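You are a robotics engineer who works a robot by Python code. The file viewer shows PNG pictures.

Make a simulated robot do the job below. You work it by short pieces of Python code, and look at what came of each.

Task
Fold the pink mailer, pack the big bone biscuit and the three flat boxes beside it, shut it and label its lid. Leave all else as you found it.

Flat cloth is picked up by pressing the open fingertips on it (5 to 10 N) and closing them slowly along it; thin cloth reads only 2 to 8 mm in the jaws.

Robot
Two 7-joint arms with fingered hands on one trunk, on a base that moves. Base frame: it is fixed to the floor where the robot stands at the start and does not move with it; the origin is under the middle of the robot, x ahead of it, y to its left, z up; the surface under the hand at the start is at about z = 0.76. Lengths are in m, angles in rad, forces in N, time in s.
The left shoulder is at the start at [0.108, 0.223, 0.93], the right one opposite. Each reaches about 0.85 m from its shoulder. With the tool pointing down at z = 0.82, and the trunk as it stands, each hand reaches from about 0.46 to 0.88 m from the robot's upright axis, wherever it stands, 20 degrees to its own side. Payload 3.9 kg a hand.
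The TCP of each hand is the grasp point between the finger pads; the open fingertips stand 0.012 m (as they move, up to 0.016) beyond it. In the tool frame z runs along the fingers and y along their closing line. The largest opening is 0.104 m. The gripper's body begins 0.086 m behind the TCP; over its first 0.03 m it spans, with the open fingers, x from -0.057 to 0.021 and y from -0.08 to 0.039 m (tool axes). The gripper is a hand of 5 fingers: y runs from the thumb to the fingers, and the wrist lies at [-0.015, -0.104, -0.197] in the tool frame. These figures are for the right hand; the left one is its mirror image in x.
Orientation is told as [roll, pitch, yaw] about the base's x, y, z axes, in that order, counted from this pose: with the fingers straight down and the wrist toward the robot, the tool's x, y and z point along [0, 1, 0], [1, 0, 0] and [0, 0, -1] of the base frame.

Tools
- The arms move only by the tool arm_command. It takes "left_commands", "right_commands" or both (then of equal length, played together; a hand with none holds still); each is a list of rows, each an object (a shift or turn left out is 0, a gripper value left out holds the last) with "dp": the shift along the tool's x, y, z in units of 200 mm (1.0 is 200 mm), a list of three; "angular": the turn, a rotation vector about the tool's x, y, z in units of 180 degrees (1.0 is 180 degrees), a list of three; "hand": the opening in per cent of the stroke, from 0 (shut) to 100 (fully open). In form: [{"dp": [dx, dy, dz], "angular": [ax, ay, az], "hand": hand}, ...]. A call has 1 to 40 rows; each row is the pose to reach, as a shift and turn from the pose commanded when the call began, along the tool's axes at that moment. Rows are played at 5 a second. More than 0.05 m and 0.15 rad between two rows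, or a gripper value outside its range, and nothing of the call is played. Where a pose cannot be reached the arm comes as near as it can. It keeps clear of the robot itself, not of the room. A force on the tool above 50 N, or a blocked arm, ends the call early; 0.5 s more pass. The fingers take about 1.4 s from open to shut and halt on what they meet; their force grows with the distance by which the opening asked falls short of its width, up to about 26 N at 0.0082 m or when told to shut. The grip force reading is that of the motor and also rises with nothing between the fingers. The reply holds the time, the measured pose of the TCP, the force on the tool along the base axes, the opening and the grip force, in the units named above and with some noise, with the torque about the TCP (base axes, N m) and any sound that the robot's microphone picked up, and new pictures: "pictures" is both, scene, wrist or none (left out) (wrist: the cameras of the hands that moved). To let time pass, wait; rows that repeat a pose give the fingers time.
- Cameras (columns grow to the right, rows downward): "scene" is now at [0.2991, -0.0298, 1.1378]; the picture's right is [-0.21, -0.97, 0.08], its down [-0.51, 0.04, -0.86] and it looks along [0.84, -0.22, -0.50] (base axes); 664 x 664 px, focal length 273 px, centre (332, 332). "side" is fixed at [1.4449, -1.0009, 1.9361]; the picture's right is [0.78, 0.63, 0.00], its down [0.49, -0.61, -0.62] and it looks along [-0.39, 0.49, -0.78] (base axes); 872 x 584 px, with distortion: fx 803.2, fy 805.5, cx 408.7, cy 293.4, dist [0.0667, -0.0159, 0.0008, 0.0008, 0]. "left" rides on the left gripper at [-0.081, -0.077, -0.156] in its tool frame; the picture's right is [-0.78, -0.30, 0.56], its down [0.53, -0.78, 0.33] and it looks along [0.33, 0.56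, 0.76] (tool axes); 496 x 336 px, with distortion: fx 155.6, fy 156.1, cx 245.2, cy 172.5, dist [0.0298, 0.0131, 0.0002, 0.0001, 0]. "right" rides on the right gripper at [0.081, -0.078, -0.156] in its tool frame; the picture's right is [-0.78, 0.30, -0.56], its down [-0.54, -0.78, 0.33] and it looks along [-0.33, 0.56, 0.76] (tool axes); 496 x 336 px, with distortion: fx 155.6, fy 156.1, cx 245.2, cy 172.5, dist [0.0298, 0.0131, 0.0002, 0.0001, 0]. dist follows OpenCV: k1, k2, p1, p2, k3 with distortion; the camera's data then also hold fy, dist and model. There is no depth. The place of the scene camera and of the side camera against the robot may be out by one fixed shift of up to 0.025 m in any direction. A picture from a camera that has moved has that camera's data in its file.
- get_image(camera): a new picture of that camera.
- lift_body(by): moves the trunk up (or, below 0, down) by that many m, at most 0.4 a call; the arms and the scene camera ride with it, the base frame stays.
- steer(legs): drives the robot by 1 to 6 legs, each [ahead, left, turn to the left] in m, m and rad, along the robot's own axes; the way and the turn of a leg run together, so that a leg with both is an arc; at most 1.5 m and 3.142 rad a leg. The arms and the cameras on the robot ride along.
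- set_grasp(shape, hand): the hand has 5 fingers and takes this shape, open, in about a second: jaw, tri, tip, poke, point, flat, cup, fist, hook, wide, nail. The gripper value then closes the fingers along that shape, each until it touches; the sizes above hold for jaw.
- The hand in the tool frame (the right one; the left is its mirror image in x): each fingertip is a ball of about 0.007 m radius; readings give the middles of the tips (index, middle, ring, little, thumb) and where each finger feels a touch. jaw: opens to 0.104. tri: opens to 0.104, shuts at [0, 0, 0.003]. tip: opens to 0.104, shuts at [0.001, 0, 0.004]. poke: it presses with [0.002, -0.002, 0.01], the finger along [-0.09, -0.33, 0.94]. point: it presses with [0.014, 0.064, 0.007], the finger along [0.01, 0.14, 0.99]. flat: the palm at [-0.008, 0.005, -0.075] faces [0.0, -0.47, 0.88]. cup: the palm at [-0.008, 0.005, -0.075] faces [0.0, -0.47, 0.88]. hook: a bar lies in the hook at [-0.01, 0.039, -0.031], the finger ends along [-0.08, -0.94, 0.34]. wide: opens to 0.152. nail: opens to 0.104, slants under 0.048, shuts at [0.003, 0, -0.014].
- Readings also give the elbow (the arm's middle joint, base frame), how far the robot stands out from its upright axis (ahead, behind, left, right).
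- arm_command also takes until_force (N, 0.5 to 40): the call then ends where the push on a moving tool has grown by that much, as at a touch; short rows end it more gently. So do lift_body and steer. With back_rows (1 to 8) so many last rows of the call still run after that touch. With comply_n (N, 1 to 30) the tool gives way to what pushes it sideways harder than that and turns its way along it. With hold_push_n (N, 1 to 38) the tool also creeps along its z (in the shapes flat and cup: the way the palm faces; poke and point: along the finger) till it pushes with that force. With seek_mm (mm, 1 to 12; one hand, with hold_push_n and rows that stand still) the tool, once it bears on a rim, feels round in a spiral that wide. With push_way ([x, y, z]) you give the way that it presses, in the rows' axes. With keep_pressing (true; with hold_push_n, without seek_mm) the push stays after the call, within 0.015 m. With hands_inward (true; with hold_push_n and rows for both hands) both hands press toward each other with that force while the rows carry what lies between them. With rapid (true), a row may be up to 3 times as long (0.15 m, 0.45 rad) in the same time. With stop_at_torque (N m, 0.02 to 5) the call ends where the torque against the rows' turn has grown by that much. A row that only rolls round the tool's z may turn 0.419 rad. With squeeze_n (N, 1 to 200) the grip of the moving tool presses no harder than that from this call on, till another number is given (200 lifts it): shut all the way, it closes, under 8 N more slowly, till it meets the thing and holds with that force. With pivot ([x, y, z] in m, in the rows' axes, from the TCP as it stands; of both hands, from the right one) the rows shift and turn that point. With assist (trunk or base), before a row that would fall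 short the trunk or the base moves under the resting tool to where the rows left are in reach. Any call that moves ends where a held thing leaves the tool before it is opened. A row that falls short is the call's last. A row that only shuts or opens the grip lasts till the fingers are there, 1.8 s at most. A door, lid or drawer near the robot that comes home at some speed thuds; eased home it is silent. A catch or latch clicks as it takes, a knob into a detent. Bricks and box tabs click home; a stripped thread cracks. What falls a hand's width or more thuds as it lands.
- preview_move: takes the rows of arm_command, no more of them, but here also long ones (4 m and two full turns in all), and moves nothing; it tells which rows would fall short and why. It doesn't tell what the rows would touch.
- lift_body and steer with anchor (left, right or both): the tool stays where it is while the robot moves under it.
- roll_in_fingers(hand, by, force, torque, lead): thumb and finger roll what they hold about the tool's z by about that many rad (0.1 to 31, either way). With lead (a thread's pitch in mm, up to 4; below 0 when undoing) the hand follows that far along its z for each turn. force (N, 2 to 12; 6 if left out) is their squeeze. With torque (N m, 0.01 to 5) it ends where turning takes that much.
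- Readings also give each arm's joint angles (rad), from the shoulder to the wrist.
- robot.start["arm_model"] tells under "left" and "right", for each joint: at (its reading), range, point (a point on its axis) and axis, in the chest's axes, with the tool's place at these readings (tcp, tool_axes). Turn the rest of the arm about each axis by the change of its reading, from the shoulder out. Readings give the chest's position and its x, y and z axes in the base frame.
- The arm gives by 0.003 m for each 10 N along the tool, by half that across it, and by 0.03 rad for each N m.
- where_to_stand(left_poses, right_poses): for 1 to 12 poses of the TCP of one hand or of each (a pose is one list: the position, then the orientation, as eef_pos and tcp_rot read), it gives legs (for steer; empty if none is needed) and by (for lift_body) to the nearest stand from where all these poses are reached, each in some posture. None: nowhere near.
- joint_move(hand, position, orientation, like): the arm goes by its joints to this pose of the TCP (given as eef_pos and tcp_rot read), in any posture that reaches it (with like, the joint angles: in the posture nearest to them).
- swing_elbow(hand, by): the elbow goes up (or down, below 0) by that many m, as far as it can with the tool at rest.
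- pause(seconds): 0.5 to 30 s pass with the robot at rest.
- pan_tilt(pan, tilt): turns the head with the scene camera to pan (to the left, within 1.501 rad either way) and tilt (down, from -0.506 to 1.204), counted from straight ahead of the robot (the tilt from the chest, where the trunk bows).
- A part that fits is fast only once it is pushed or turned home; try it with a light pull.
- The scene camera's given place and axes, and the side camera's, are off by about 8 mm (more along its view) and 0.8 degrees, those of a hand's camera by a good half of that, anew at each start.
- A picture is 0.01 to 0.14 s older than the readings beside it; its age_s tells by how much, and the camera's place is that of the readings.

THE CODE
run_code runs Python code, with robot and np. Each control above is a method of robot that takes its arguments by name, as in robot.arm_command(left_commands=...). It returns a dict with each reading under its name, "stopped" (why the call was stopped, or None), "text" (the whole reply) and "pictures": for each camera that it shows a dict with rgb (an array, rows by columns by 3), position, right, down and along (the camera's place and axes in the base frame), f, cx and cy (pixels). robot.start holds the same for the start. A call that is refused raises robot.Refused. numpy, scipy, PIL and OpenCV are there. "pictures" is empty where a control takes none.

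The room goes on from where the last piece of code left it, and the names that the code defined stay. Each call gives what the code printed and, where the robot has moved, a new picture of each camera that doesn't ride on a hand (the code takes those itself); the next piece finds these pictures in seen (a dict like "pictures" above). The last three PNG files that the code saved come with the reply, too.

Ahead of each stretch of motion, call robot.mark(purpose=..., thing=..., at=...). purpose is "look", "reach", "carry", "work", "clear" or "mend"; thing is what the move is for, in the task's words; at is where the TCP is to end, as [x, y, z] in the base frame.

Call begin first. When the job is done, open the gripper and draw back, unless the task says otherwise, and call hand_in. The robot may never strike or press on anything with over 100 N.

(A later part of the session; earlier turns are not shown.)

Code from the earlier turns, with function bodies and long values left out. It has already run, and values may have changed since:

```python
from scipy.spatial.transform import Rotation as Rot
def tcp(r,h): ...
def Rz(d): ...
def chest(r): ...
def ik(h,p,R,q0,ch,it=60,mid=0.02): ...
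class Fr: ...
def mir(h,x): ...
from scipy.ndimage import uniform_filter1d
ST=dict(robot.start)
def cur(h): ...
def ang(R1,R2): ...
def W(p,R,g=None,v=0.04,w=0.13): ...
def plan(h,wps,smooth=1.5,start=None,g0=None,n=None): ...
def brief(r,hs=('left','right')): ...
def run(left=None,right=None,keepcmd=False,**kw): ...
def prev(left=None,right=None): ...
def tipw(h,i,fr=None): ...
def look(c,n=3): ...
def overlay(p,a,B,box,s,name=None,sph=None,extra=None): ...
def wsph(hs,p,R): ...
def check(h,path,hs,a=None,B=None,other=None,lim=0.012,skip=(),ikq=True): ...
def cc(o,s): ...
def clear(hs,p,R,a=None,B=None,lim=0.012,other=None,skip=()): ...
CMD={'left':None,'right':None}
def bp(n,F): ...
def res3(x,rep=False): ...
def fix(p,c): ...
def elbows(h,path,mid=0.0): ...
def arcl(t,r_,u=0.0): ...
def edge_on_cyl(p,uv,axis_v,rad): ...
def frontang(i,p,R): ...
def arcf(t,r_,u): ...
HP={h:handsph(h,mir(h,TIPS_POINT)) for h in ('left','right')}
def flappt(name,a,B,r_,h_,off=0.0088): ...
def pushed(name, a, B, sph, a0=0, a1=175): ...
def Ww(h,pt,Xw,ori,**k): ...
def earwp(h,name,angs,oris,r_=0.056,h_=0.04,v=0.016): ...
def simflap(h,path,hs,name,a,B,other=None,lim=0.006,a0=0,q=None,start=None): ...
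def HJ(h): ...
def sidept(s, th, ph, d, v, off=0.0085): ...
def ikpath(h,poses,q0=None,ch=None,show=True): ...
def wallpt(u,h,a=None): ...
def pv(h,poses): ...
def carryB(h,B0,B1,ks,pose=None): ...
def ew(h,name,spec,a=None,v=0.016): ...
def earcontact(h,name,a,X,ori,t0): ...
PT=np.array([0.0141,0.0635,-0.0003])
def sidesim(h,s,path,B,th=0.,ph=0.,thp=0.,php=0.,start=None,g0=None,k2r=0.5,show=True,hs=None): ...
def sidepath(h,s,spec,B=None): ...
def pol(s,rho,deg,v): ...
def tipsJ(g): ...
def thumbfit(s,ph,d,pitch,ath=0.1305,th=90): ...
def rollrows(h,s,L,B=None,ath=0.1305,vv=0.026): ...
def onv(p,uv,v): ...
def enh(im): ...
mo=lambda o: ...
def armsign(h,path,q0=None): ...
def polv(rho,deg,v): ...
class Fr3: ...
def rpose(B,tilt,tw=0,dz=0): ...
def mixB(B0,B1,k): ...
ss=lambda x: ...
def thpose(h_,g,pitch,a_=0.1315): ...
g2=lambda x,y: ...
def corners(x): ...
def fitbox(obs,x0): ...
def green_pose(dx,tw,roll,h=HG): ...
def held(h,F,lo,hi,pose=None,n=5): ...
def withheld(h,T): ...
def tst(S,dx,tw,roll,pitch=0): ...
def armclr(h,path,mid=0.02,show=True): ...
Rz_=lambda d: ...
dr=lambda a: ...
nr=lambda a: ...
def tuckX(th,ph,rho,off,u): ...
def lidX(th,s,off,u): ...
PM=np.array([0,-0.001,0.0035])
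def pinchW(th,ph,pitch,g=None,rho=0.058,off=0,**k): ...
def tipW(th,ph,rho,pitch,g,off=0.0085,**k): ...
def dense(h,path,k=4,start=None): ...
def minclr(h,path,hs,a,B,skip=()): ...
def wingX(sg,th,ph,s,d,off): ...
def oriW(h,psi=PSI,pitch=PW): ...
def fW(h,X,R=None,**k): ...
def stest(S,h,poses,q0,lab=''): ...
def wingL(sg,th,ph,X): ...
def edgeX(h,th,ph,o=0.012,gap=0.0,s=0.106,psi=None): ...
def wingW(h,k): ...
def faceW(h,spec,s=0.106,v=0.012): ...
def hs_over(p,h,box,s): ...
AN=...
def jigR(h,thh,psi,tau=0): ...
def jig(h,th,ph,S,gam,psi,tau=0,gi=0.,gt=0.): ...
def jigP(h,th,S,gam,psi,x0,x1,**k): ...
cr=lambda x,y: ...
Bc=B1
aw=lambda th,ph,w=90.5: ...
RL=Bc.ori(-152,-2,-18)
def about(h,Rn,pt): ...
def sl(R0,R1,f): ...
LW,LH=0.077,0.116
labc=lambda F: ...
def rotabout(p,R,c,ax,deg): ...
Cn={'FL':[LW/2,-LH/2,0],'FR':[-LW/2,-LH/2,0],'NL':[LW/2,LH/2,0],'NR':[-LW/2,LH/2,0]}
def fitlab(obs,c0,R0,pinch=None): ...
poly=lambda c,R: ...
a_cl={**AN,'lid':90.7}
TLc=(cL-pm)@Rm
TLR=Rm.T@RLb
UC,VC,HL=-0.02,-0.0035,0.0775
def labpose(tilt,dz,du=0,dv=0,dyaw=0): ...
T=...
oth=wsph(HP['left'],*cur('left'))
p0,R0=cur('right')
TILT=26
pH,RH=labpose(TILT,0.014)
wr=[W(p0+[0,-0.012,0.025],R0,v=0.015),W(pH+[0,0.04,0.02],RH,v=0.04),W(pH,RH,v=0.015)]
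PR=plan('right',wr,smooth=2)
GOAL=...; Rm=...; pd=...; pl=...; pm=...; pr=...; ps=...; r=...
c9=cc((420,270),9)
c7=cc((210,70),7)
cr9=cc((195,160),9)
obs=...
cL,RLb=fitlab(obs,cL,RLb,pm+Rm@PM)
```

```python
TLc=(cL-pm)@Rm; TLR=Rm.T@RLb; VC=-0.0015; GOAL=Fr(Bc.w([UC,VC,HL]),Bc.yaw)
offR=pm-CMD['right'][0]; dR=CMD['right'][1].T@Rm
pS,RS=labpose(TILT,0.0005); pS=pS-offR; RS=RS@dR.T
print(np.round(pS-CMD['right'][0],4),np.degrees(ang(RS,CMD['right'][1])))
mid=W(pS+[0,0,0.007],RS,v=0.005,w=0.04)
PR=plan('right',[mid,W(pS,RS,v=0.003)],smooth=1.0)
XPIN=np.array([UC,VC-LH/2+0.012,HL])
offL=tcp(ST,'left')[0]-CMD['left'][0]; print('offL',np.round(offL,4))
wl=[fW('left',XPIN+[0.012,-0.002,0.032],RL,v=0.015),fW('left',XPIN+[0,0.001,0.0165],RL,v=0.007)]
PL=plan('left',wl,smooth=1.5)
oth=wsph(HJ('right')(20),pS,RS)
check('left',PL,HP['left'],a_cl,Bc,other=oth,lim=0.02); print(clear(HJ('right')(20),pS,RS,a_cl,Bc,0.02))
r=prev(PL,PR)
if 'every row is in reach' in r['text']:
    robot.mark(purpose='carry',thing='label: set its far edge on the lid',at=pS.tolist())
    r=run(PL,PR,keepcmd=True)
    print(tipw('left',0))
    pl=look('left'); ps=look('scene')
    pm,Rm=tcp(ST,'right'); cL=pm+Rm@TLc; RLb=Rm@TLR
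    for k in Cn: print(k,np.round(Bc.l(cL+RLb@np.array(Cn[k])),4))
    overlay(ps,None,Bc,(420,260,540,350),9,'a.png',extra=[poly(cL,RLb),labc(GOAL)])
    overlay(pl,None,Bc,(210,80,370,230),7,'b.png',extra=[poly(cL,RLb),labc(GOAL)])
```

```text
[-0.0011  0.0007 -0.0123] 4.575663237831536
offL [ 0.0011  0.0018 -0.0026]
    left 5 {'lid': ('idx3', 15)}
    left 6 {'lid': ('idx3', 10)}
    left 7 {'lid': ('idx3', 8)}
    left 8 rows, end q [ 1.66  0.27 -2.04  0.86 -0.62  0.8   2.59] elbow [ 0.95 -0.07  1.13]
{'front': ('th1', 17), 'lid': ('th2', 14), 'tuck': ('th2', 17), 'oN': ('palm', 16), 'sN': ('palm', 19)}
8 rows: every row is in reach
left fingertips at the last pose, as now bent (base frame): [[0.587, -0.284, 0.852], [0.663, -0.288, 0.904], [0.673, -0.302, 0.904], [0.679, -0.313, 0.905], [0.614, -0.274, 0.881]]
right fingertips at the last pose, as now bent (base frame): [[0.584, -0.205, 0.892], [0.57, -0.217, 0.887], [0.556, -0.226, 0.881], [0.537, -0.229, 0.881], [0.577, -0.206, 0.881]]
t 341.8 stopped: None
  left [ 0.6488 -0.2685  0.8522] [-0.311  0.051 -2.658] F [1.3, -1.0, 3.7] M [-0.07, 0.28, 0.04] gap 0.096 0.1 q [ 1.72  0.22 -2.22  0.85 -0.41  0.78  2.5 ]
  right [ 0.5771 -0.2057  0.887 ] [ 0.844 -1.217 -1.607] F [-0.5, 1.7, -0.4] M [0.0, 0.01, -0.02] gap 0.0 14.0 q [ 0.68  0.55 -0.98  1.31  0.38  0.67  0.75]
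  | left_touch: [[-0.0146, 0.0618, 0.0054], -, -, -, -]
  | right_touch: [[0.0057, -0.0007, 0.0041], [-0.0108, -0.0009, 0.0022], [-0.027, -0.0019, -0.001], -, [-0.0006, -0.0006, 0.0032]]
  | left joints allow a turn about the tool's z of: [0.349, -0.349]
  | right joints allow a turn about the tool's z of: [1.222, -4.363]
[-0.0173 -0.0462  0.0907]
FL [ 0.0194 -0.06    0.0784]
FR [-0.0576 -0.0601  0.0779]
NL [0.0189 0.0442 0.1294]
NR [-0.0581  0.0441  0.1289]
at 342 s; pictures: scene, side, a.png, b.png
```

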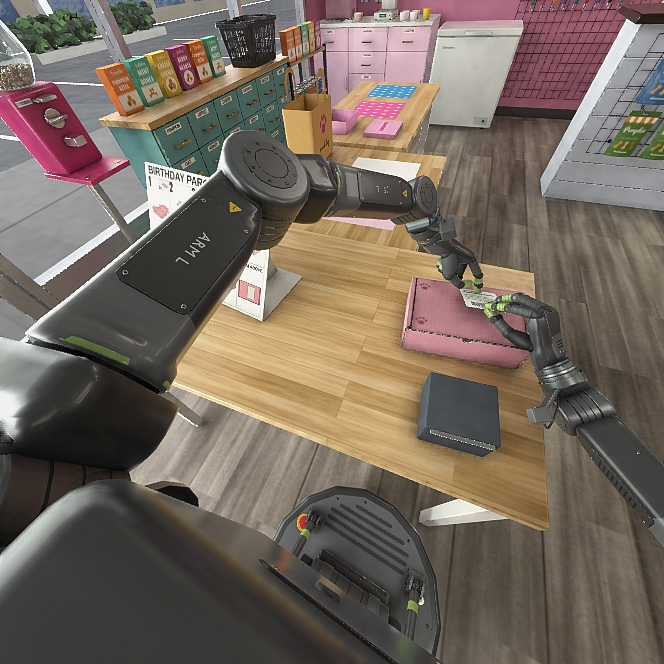

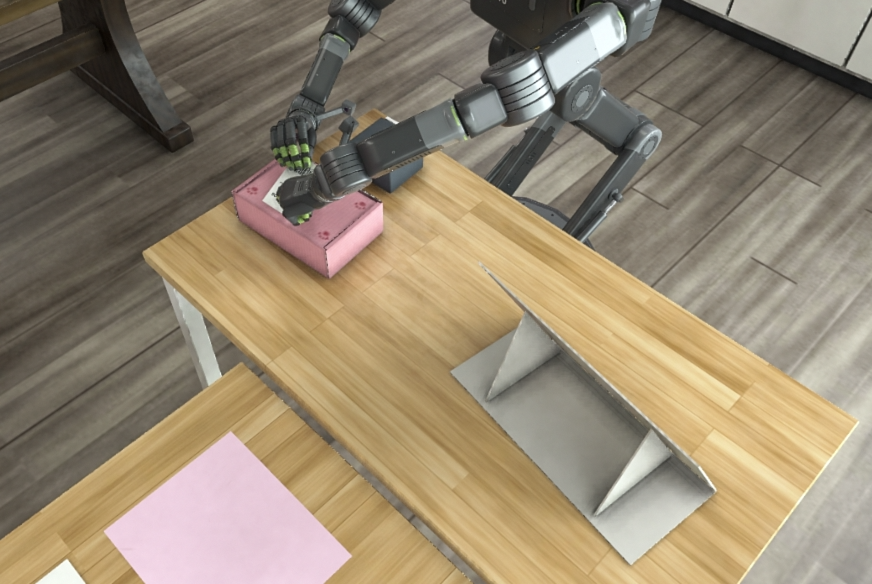

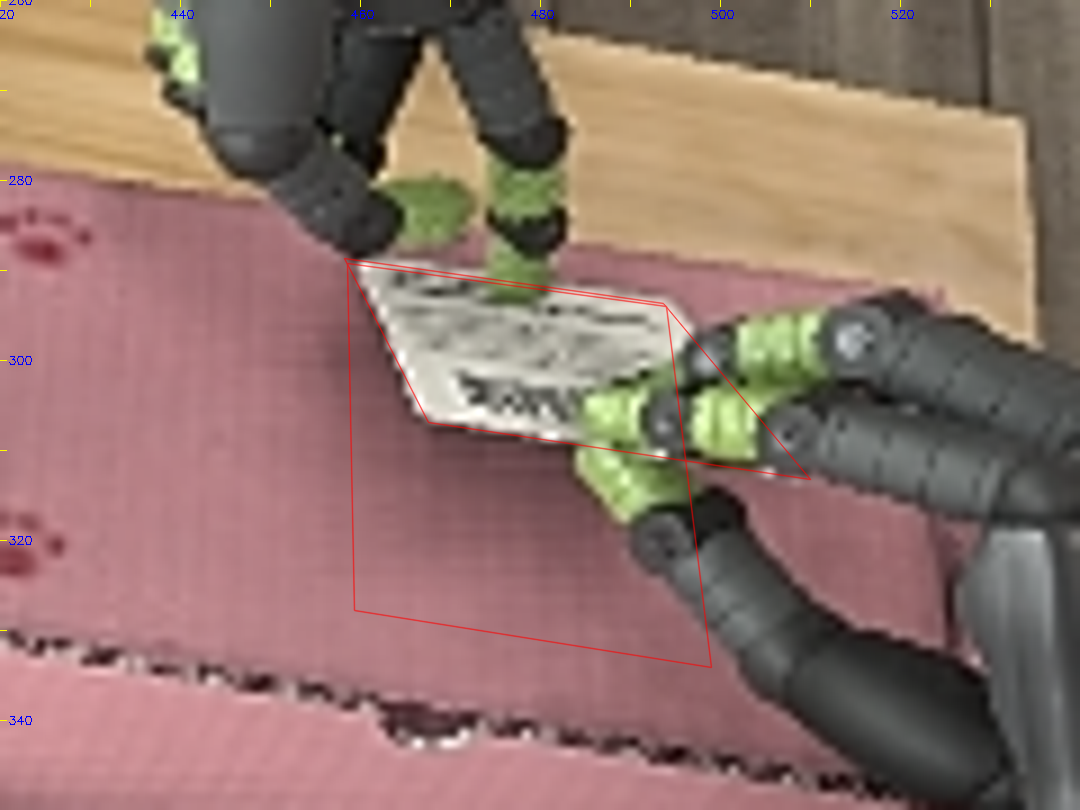

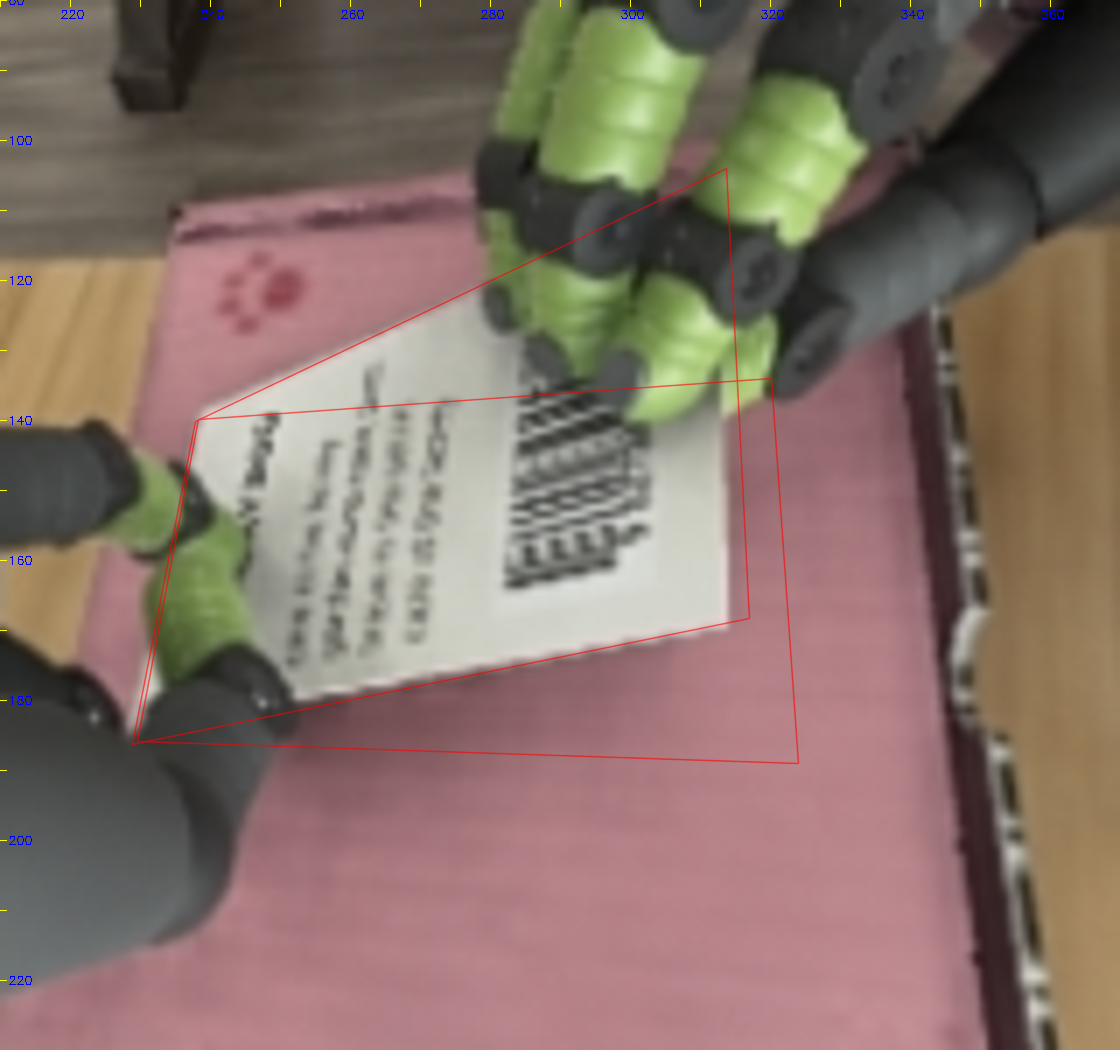

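```python
pL,RLc=cur('left'); down=(RLc.T@np.array([0,0,-1.])).tolist()
robot.mark(purpose='work',thing='label: hold it down on the lid',at=pL.tolist())
r=robot.arm_command(left_commands=[{'dp':[0,0,0]}],hold_push_n=4,push_way=down,keep_pressing=True); brief(r,['left']); CMD['left']=None
p0,R0=cur('right'); ev=Bc.R[:,1]
wr=[W(p0+[0,0,-0.001],R0,16,v=0.004),W(p0+0.036*ev+[0,0,-0.001],R0,16,v=0.01),W(p0+0.042*ev+[-0.012,0,0.014],R0,16,v=0.012)]
wr[0]['t']=2.5
PR=plan('right',wr,smooth=1.0,g0=0)
print([round(g) for _,_,g in PR])
check('right',PR,HJ('right'),a_cl,Bc,lim=0.012,skip=('label',))
rr=prev(None,PR)
if 'every row is in reach' in rr['text'] and r['stopped'] is None:
    robot.mark(purpose='clear',thing='label',at=PR[-1][0].tolist())
    r=run(None,PR,keepcmd=True); brief(r,['left'])
    print(tipw('left',0))
    pl=look('left'); ps=look('scene')
    overlay(ps,None,Bc,(420,260,540,350),9,'a.png',extra=[labc(GOAL)])
    overlay(pl,None,Bc,(210,80,370,230),7,'b.png',extra=[labc(GOAL)])
```

```text
t 342.4 stopped: None
  left [ 0.6489 -0.2687  0.8518] [-0.312  0.049 -2.655] F [2.1, -0.4, 4.7] M [-0.09, 0.24, 0.1] gap 0.0002 0.1 q [ 1.72  0.22 -2.22  0.85 -0.41  0.78  2.5 ]
  | left_still pressing with: 4
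  | left_touch: [[-0.0151, 0.0633, 0.0045], -, -, -, -]
  | right_touch: [[0.0049, 0.0007, 0.0035], [-0.0107, -0.0012, 0.0018], [-0.026, -0.0024, -0.0008], -, [-0.0006, -0.0014, 0.0038]]
  | left joints allow a turn about the tool's z of: [0.349, -0.349]
[3, 9, 15, 16, 16, 16, 16, 16, 16]
    right 9 rows, end q [ 0.58  0.67 -0.92  1.51  0.41  0.61  0.72] elbow [0.31 0.27 0.91]
9 rows: every row is in reach
right fingertips at the last pose, as now bent (base frame): [[0.57, -0.165, 0.905], [0.558, -0.175, 0.901], [0.543, -0.184, 0.897], [0.525, -0.187, 0.895], [0.565, -0.164, 0.895]]
t 345.3 stopped: None
  right [ 0.5639 -0.1643  0.8999] [ 0.847 -1.218 -1.611] F [0.2, -0.1, -0.9] M [0.01, 0.02, 0.01] gap 0.0162 0.0 q [ 0.6   0.67 -0.95  1.51  0.44  0.63  0.7 ]
  | left_still pressing with: 4
  | left_touch: [[-0.0105, 0.0666, 0.0043], -, -, -, -]
  | right joints allow a turn about the tool's z of: [1.222, -4.363]
t 345.3 stopped: None
  left [ 0.6483 -0.2673  0.8458] [-0.309  0.055 -2.663] F [0.8, -0.7, 1.2] M [-0.01, 0.05, 0.04] gap 0.0002 0.1 q [ 1.71  0.22 -2.22  0.84 -0.41  0.78  2.5 ]
  | left_still pressing with: 4
  | left_touch: [[-0.0105, 0.0666, 0.0043], -, -, -, -]
  | right joints allow a turn about the tool's z of: [1.222, -4.363]
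[-0.0188 -0.0454  0.0841]
at 345 s; pictures: scene, side, a.png, b.png
```

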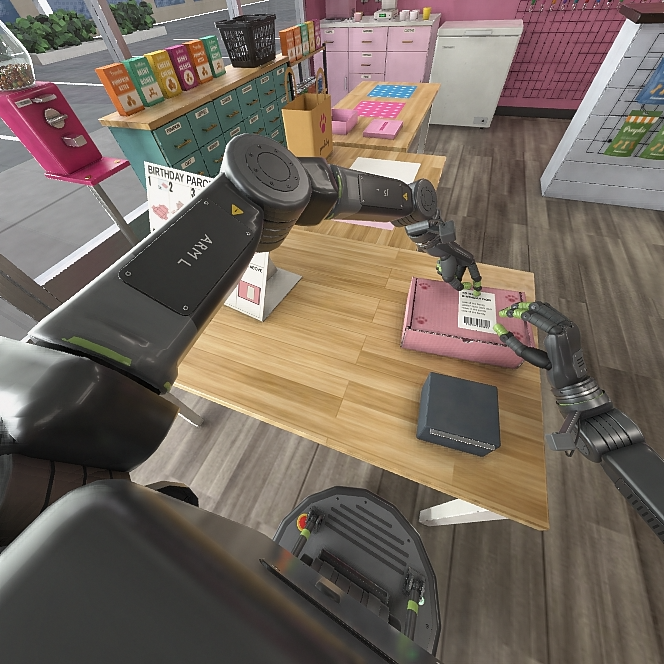

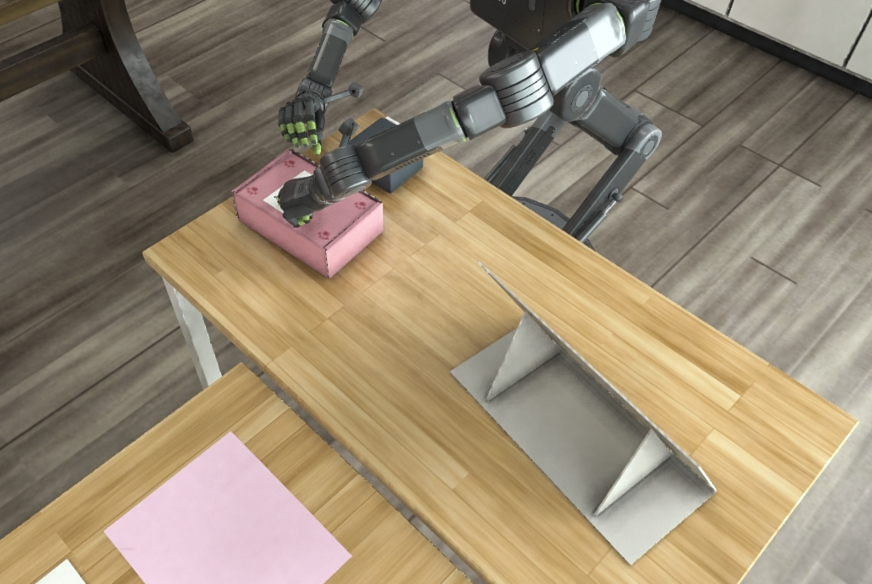

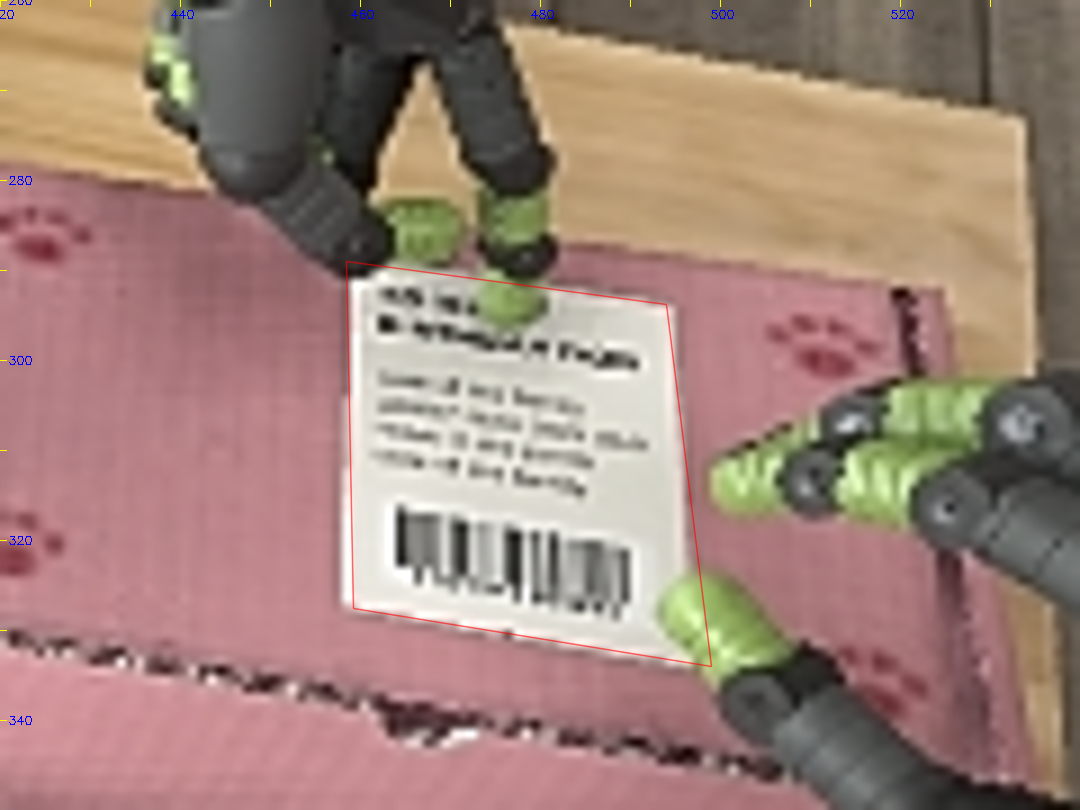

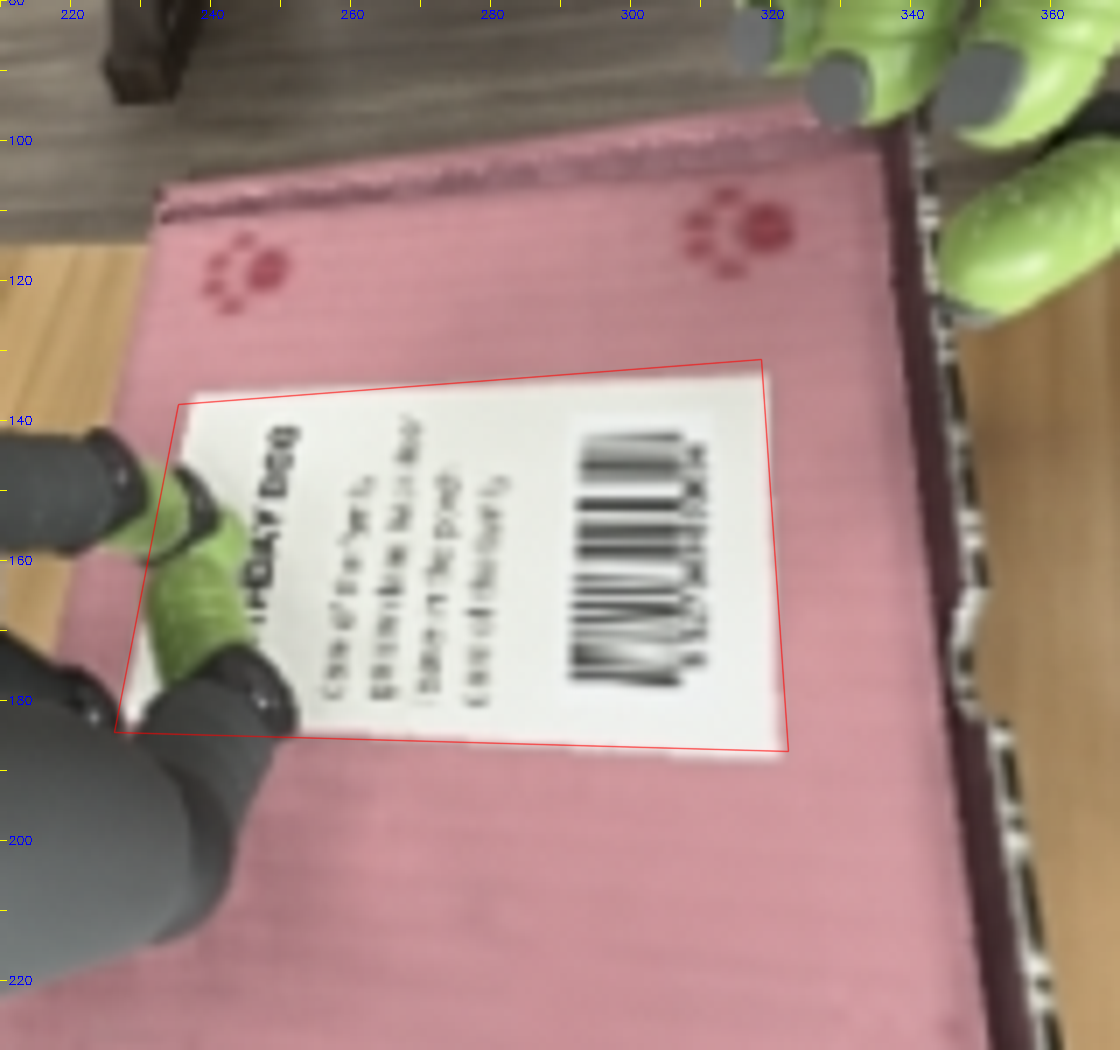

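```python
lanes=[(0,0.045),(-0.025,0.045),(-0.025,-0.044),(0.025,-0.044),(0.025,0.045)]
hsR=HJ('right')(0); qR=np.array(ST['right_joint angles']); ch=chest(ST)
pL,RLc=tcp(ST,'left'); tip0=GOAL.l(pL+RLc@mir('left',PT)); print('tip in label',np.round(tip0,4))
LP=[fW('left',Bc.l(GOAL.w([x,y,0.0062])),RL) for x,y in [(0,-0.044)]+lanes+[(-0.025,0)]]
for yaw,pit in ((-45,30),(-30,30),(-30,40),(-45,40),(-20,40)):
    R=Bc.ori(yaw,pit); S0=wsph(hsR,np.zeros(3),R); i=int(np.argmin(S0[:,2]-S0[:,3])); 
    p=Bc.w([-0.094,0.015,HL])-np.r_[S0[i,:2],S0[i,2]-S0[i,3]]
    SR=wsph(hsR,p,R); d=[]
    for w in LP:
        SLh=wsph(HP['left'],w['p'],w['R']); d.append(int(1000*(np.linalg.norm(SR[:,None,:3]-SLh[None,:,:3],axis=2)-SR[:,None,3]-SLh[None,:,3]).min()))
    q,e,an,P=ik('right',p,R,qR,ch,100)
    print(yaw,pit,hsR[1][i],d,clear(hsR,p,R,a_cl,Bc,0.02),round(e,3),np.round(q,2),round(np.degrees(ang(R,cur('right')[1]))))
qL=np.array(ST['left_joint angles'])
for w in LP:
    qL,e,an,P=ik('left',w['p'],w['R'],qL,ch,60); print(round(e,4),np.round(qL,2))
```

```text
tip in label [ 0.0008 -0.0441  0.0064]
-45 30 th3 [66, 54, 34, 48, 85, 76, 22] {'lid': ('th3', 1), 'eFN': ('th2', 19), 'oN': ('th2', 12), 'sN': ('th2', 8), 'iN': ('th2', 8), 'wN': ('th3', 9)} 0.0 [ 1.53  0.69 -1.93  1.33  0.04  0.34  1.39] 49
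-30 30 th3 [64, 52, 31, 45, 85, 74, 23] {'lid': ('th3', 1), 'eFN': ('th2', 18), 'oN': ('th2', 10), 'sN': ('th2', 7), 'iN': ('th2', 7), 'wN': ('th3', 8)} 0.0 [ 1.45  0.6  -1.8   1.05 -0.17  0.76  1.45] 53
-30 40 th3 [67, 53, 32, 48, 89, 76, 25] {'lid': ('th3', 1), 'eFN': ('th2', 15), 'oN': ('th2', 7), 'sN': ('th2', 4), 'iN': ('th2', 4), 'wN': ('th2', 6)} 0.0 [ 1.31  0.61 -1.63  0.99 -0.09  0.85  1.3 ] 44
-45 40 th3 [68, 55, 34, 51, 88, 77, 24] {'lid': ('th3', 1), 'eFN': ('th2', 16), 'oN': ('th2', 9), 'sN': ('th2', 5), 'iN': ('th2', 5), 'wN': ('th2', 7)} 0.0 [ 1.29  0.74 -1.63  1.31  0.06  0.42  1.21] 39
-20 40 th3 [66, 52, 30, 44, 87, 75, 26] {'lid': ('th3', 1), 'eFN': ('th2', 15), 'oN': ('th2', 6), 'sN': ('th2', 3), 'iN': ('th2', 3), 'wN': ('th2', 5)} 0.0 [ 1.32  0.47 -1.61  0.68 -0.15  1.18  1.29] 50
0.0 [ 1.68  0.23 -2.18  0.85 -0.45  0.76  2.5 ]
0.0 [ 1.86  0.34 -2.32  1.39 -0.51  0.42  2.7 ]
0.0 [ 1.86  0.27 -2.33  1.34 -0.47  0.42  2.71]
0.0 [ 1.66  0.16 -2.16  0.76 -0.45  0.78  2.52]
0.0 [ 1.69  0.31 -2.14  0.91 -0.5   0.76  2.5 ]
0.0 [ 1.86  0.42 -2.3   1.44 -0.58  0.44  2.71]
0.0 [ 1.75  0.25 -2.21  1.09 -0.53  0.6   2.66]
at 345 s; pictures: none, as the robot has not moved
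```

```python
RHd=Bc.ori(-45,34); S0=wsph(hsR,np.zeros(3),RHd); i=int(np.argmin(S0[:,2]-S0[:,3]))
pHd=Bc.w([-0.089,0.012,HL-0.0008])-np.r_[S0[i,:2],S0[i,2]-S0[i,3]]
p0,R0=cur('right')
wr=[W(pHd+[0,0.006,0.028],RHd,0,v=0.025),W(pHd+[0,0,0.001],RHd,0,v=0.009)]
PR=plan('right',wr,smooth=1.5)
check('right',PR,HJ('right'),a_cl,Bc,other=wsph(HP['left'],pL,RLc),lim=0.008,skip=('label',))
rr=prev(None,PR)
if 'every row is in reach' in rr['text']:
    robot.mark(purpose='reach',thing='pink mailer: hold it still for the label',at=pHd.tolist())
    r=run(None,PR,keepcmd=True)
    if r['stopped'] is None:
        dn=(RHd.T@np.array([0,0,-1.])).tolist()
        robot.mark(purpose='work',thing='pink mailer: hold it still for the label',at=pHd.tolist())
        r=robot.arm_command(right_commands=[{'dp':[0,0,0]}]*2,hold_push_n=10,push_way=dn,keep_pressing=True); brief(r); CMD['right']=None
    print(tipw('left',0,GOAL),tipw('right',4))
```

```text
right 9 {'lid': ('th3', 4)}
    right 10 {'lid': ('th3', 1)}
    right 11 rows, end q [ 1.4   0.71 -1.76  1.32 -0.04  0.36  1.38] elbow [0.27 0.16 1.07]
11 rows: every row is in reach
right fingertips at the last pose, as now bent (base frame): [[0.535, -0.237, 0.86], [0.523, -0.249, 0.86], [0.51, -0.26, 0.864], [0.497, -0.266, 0.875], [0.513, -0.222, 0.843]]
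t 348.0 stopped: None
  right [ 0.5209 -0.232   0.8536] [-0.004 -0.593 -0.768] F [0.2, 0.4, -0.1] M [0.01, 0.02, -0.03] gap 0.0002 14.3 q [ 1.44  0.7  -1.81  1.33  0.05  0.36  1.31]
  | left_still pressing with: 4
  | left_touch: [[-0.0102, 0.0687, 0.0054], -, -, -, -]
  | right joints allow a turn about the tool's z of: [3.665, -4.887]
t 348.8 stopped: None
  left [ 0.6477 -0.2672  0.8461] [-0.311  0.05  -2.663] F [-0.6, 0.5, 3.1] M [-0.09, 0.26, -0.01] gap 0.0962 0.1 q [ 1.7   0.22 -2.22  0.85 -0.41  0.77  2.49]
  right [ 0.5217 -0.2308  0.8506] [-0.004 -0.599 -0.767] F [-1.4, 0.4, 5.1] M [0.0, 0.01, 0.02] gap 0.0002 13.5 q [ 1.42  0.7  -1.8   1.31  0.05  0.36  1.29]
  | left_mean force: [0.37, 0.08, 3.36]
  | left_still pressing with: 4
  | left_touch: [[-0.0095, 0.07, 0.0049], -, -, -, -]
  | right_mean force: [-0.7, 0.41, 2.22]
  | right_still pressing with: 10
  | right joints allow a turn about the tool's z of: [3.84, -4.887]
[ 0.0003 -0.0445  0.0066] [-0.0838  0.0077  0.0858]
at 349 s; pictures: scene, side
```

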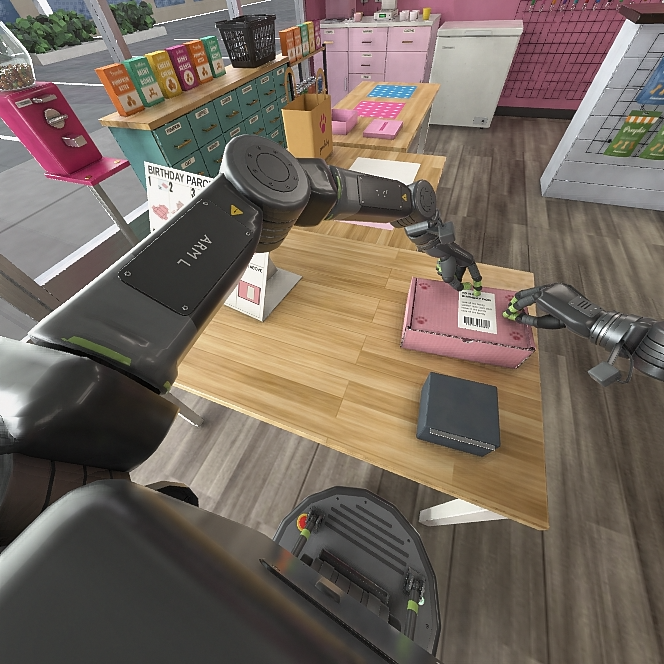

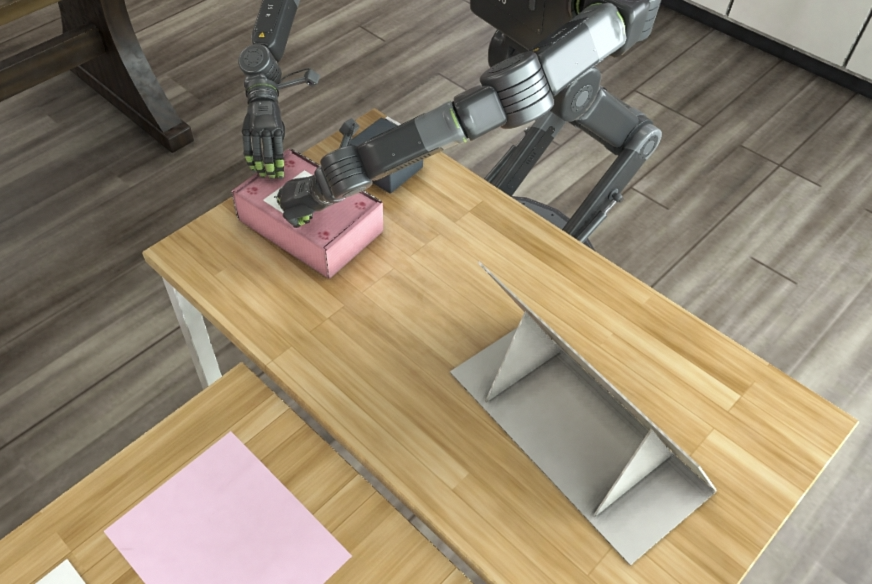

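```python
pL,RLc=tcp(ST,'left'); down=(RLc.T@np.array([0,0,-1.])).tolist()
def rowsL(pts): return [{'dp':((GOAL.R@np.r_[x,y,0])@RLc/0.2).tolist()} for x,y in pts]
robot.mark(purpose='work',thing='label: rub it down',at=(pL+GOAL.R@[0,0.016,0]).tolist())
r=robot.arm_command(left_commands=rowsL([(0,0)]*3+[(0,0.004),(0,0.010),(0,0.016)]),hold_push_n=8,push_way=down); brief(r); CMD['left']=None
print(tipw('left',0,GOAL),tipw('right',4))
pl=look('left'); ps=look('scene')
overlay(ps,a_cl,Bc,(390,255,550,380),7,'a.png',extra=[labc(GOAL)])
overlay(pl,None,Bc,(200,80,360,230),7,'b.png',extra=[labc(GOAL)])
```

```text
t 350.5 stopped: None
  left [ 0.6466 -0.2528  0.8434] [-0.311  0.039 -2.655] F [-0.2, -1.4, 6.8] M [-0.14, 0.36, 0.15] gap 0.0 0.0 q [ 1.73  0.26 -2.23  0.96 -0.42  0.69  2.52]
  right [ 0.5197 -0.23    0.8489] [-0.007 -0.6   -0.769] F [-2.4, 2.9, 9.5] M [0.04, -0.02, 0.03] gap 0.0002 14.0 q [ 1.41  0.7  -1.79  1.31  0.06  0.37  1.29]
  | left_touch: [[-0.0109, 0.071, 0.004], -, -, -, -]
  | right_still pressing with: 10
  | right_touch: [-, -, -, -, [0.0008, 0.0011, 0.006]]
  | left joints allow a turn about the tool's z of: [0.524, -0.349]
[-0.0016 -0.0316  0.0055] [-0.0845  0.0078  0.0853]
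at 351 s; pictures: scene, side, a.png, b.png
```

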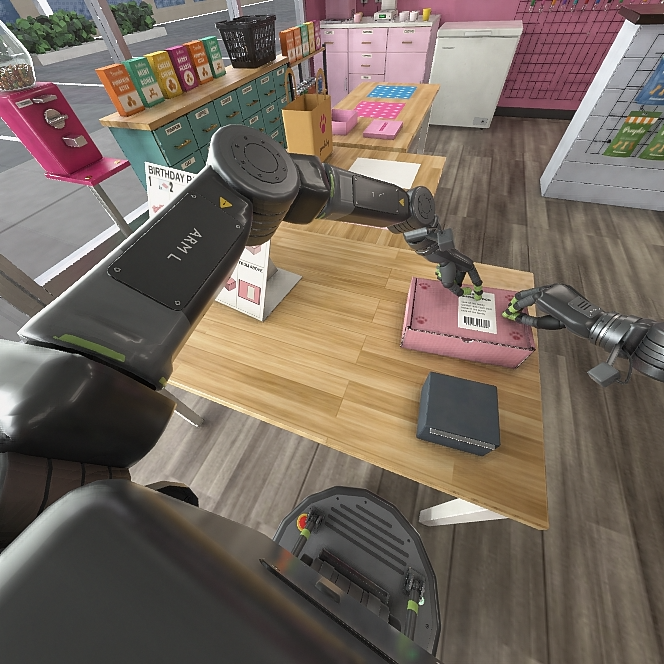

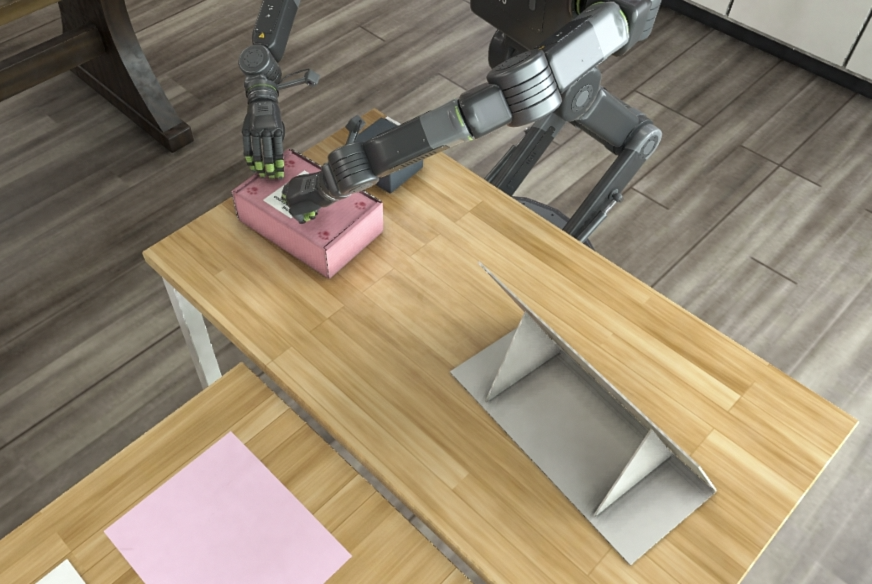

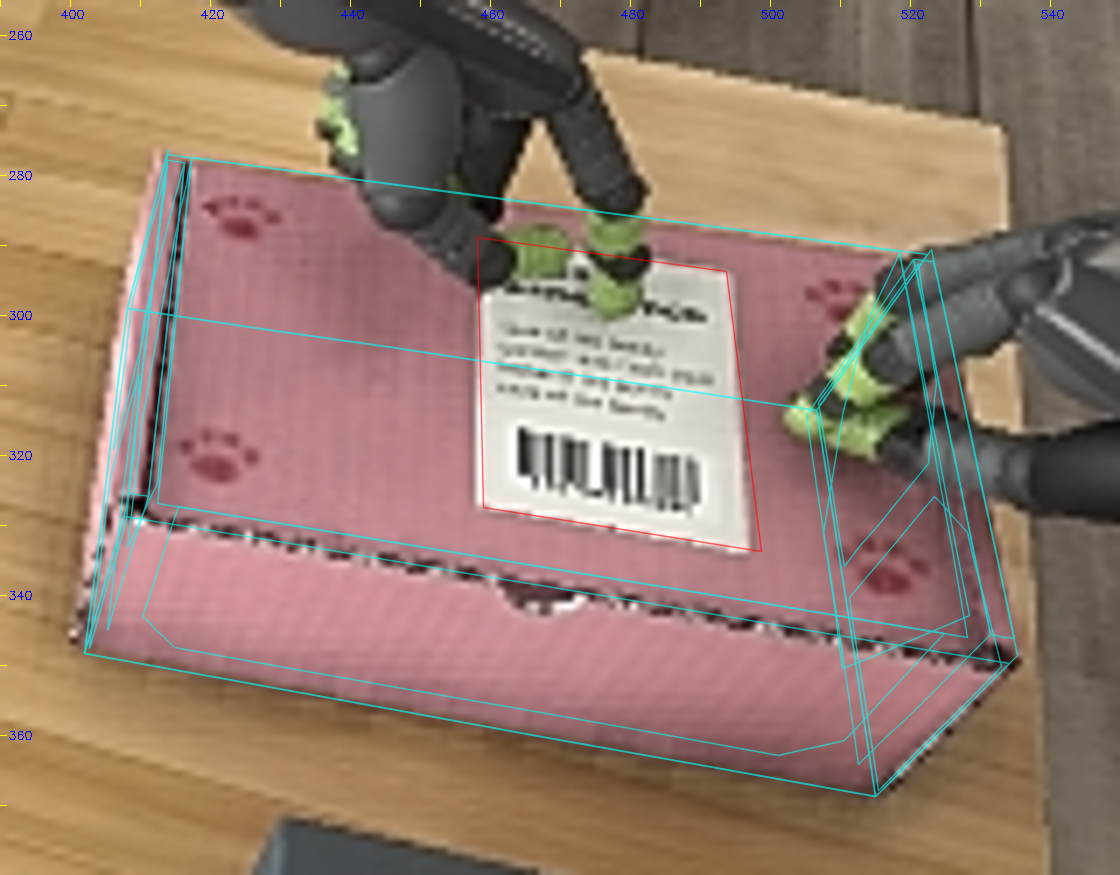

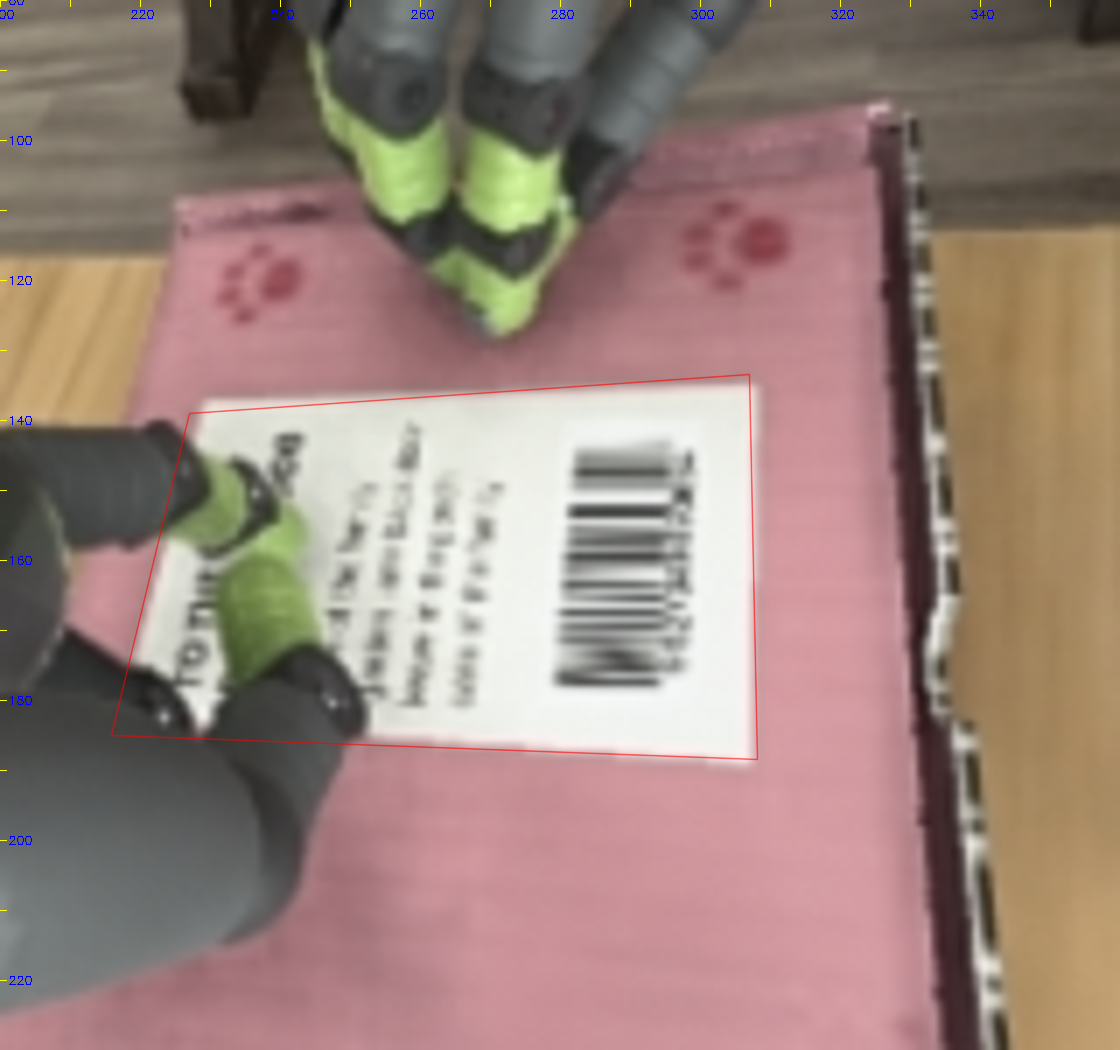

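```python
s0=np.array([0.0,-0.029]); pts=np.array([s0,(0,0.046),(-0.025,0.046),(-0.025,-0.046),(0.026,-0.046),(0.026,0.045)])
d=np.r_[0,np.cumsum(np.linalg.norm(np.diff(pts,axis=0),axis=1))]; N=26
tt=np.linspace(0,d[-1],N*10+1); P=np.stack([np.interp(tt,d,pts[:,k]) for k in (0,1)],1); Ps=uniform_filter1d(P,9,axis=0,mode='nearest'); Ps[-1]=P[-1]
rows=rowsL([p-s0 for p in Ps[10::10]])
pv_=robot.preview_move(left_commands=rows); print(pv_['text'].split('\n')[0])
if 'every row is in reach' in pv_['text']:
    robot.mark(purpose='work',thing='label: rub it down',at=(tcp(ST,'left')[0]+GOAL.R@np.r_[pts[-1]-s0,0]).tolist())
    r=robot.arm_command(left_commands=rows,hold_push_n=8,push_way=down); brief(r); CMD['left']=None
    print(tipw('left',0,GOAL),tipw('right',4))
    pl=look('left'); ps=look('scene')
    overlay(ps,a_cl,Bc,(390,255,550,380),7,'a.png',extra=[labc(GOAL)])
    overlay(pl,None,Bc,(130,70,310,230),6,'b.png',extra=[labc(GOAL)])
```

```text
every row is in reach
t 356.2 stopped: None
  left [ 0.6724 -0.1769  0.8438] [-0.311  0.038 -2.657] F [0.1, -0.8, 7.5] M [-0.19, 0.42, 0.14] gap 0.0961 0.1 q [ 1.89  0.4  -2.36  1.44 -0.47  0.42  2.64]
  right [ 0.5202 -0.2297  0.8471] [-0.007 -0.6   -0.769] F [-1.7, 3.3, 10.3] M [0.04, -0.03, -0.01] gap 0.0002 13.6 q [ 1.41  0.7  -1.79  1.3   0.06  0.37  1.29]
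  | left_touch: [[-0.0112, 0.0638, 0.0062], -, -, -, -]
  | right_still pressing with: 10
  | right_touch: [-, -, -, -, [0.0015, 0.0024, 0.0057]]
  | left joints allow a turn about the tool's z of: [1.222, -0.175]
[0.0306 0.0486 0.0053] [-0.084   0.0081  0.0835]
at 356 s; pictures: scene, side, a.png, b.png
```

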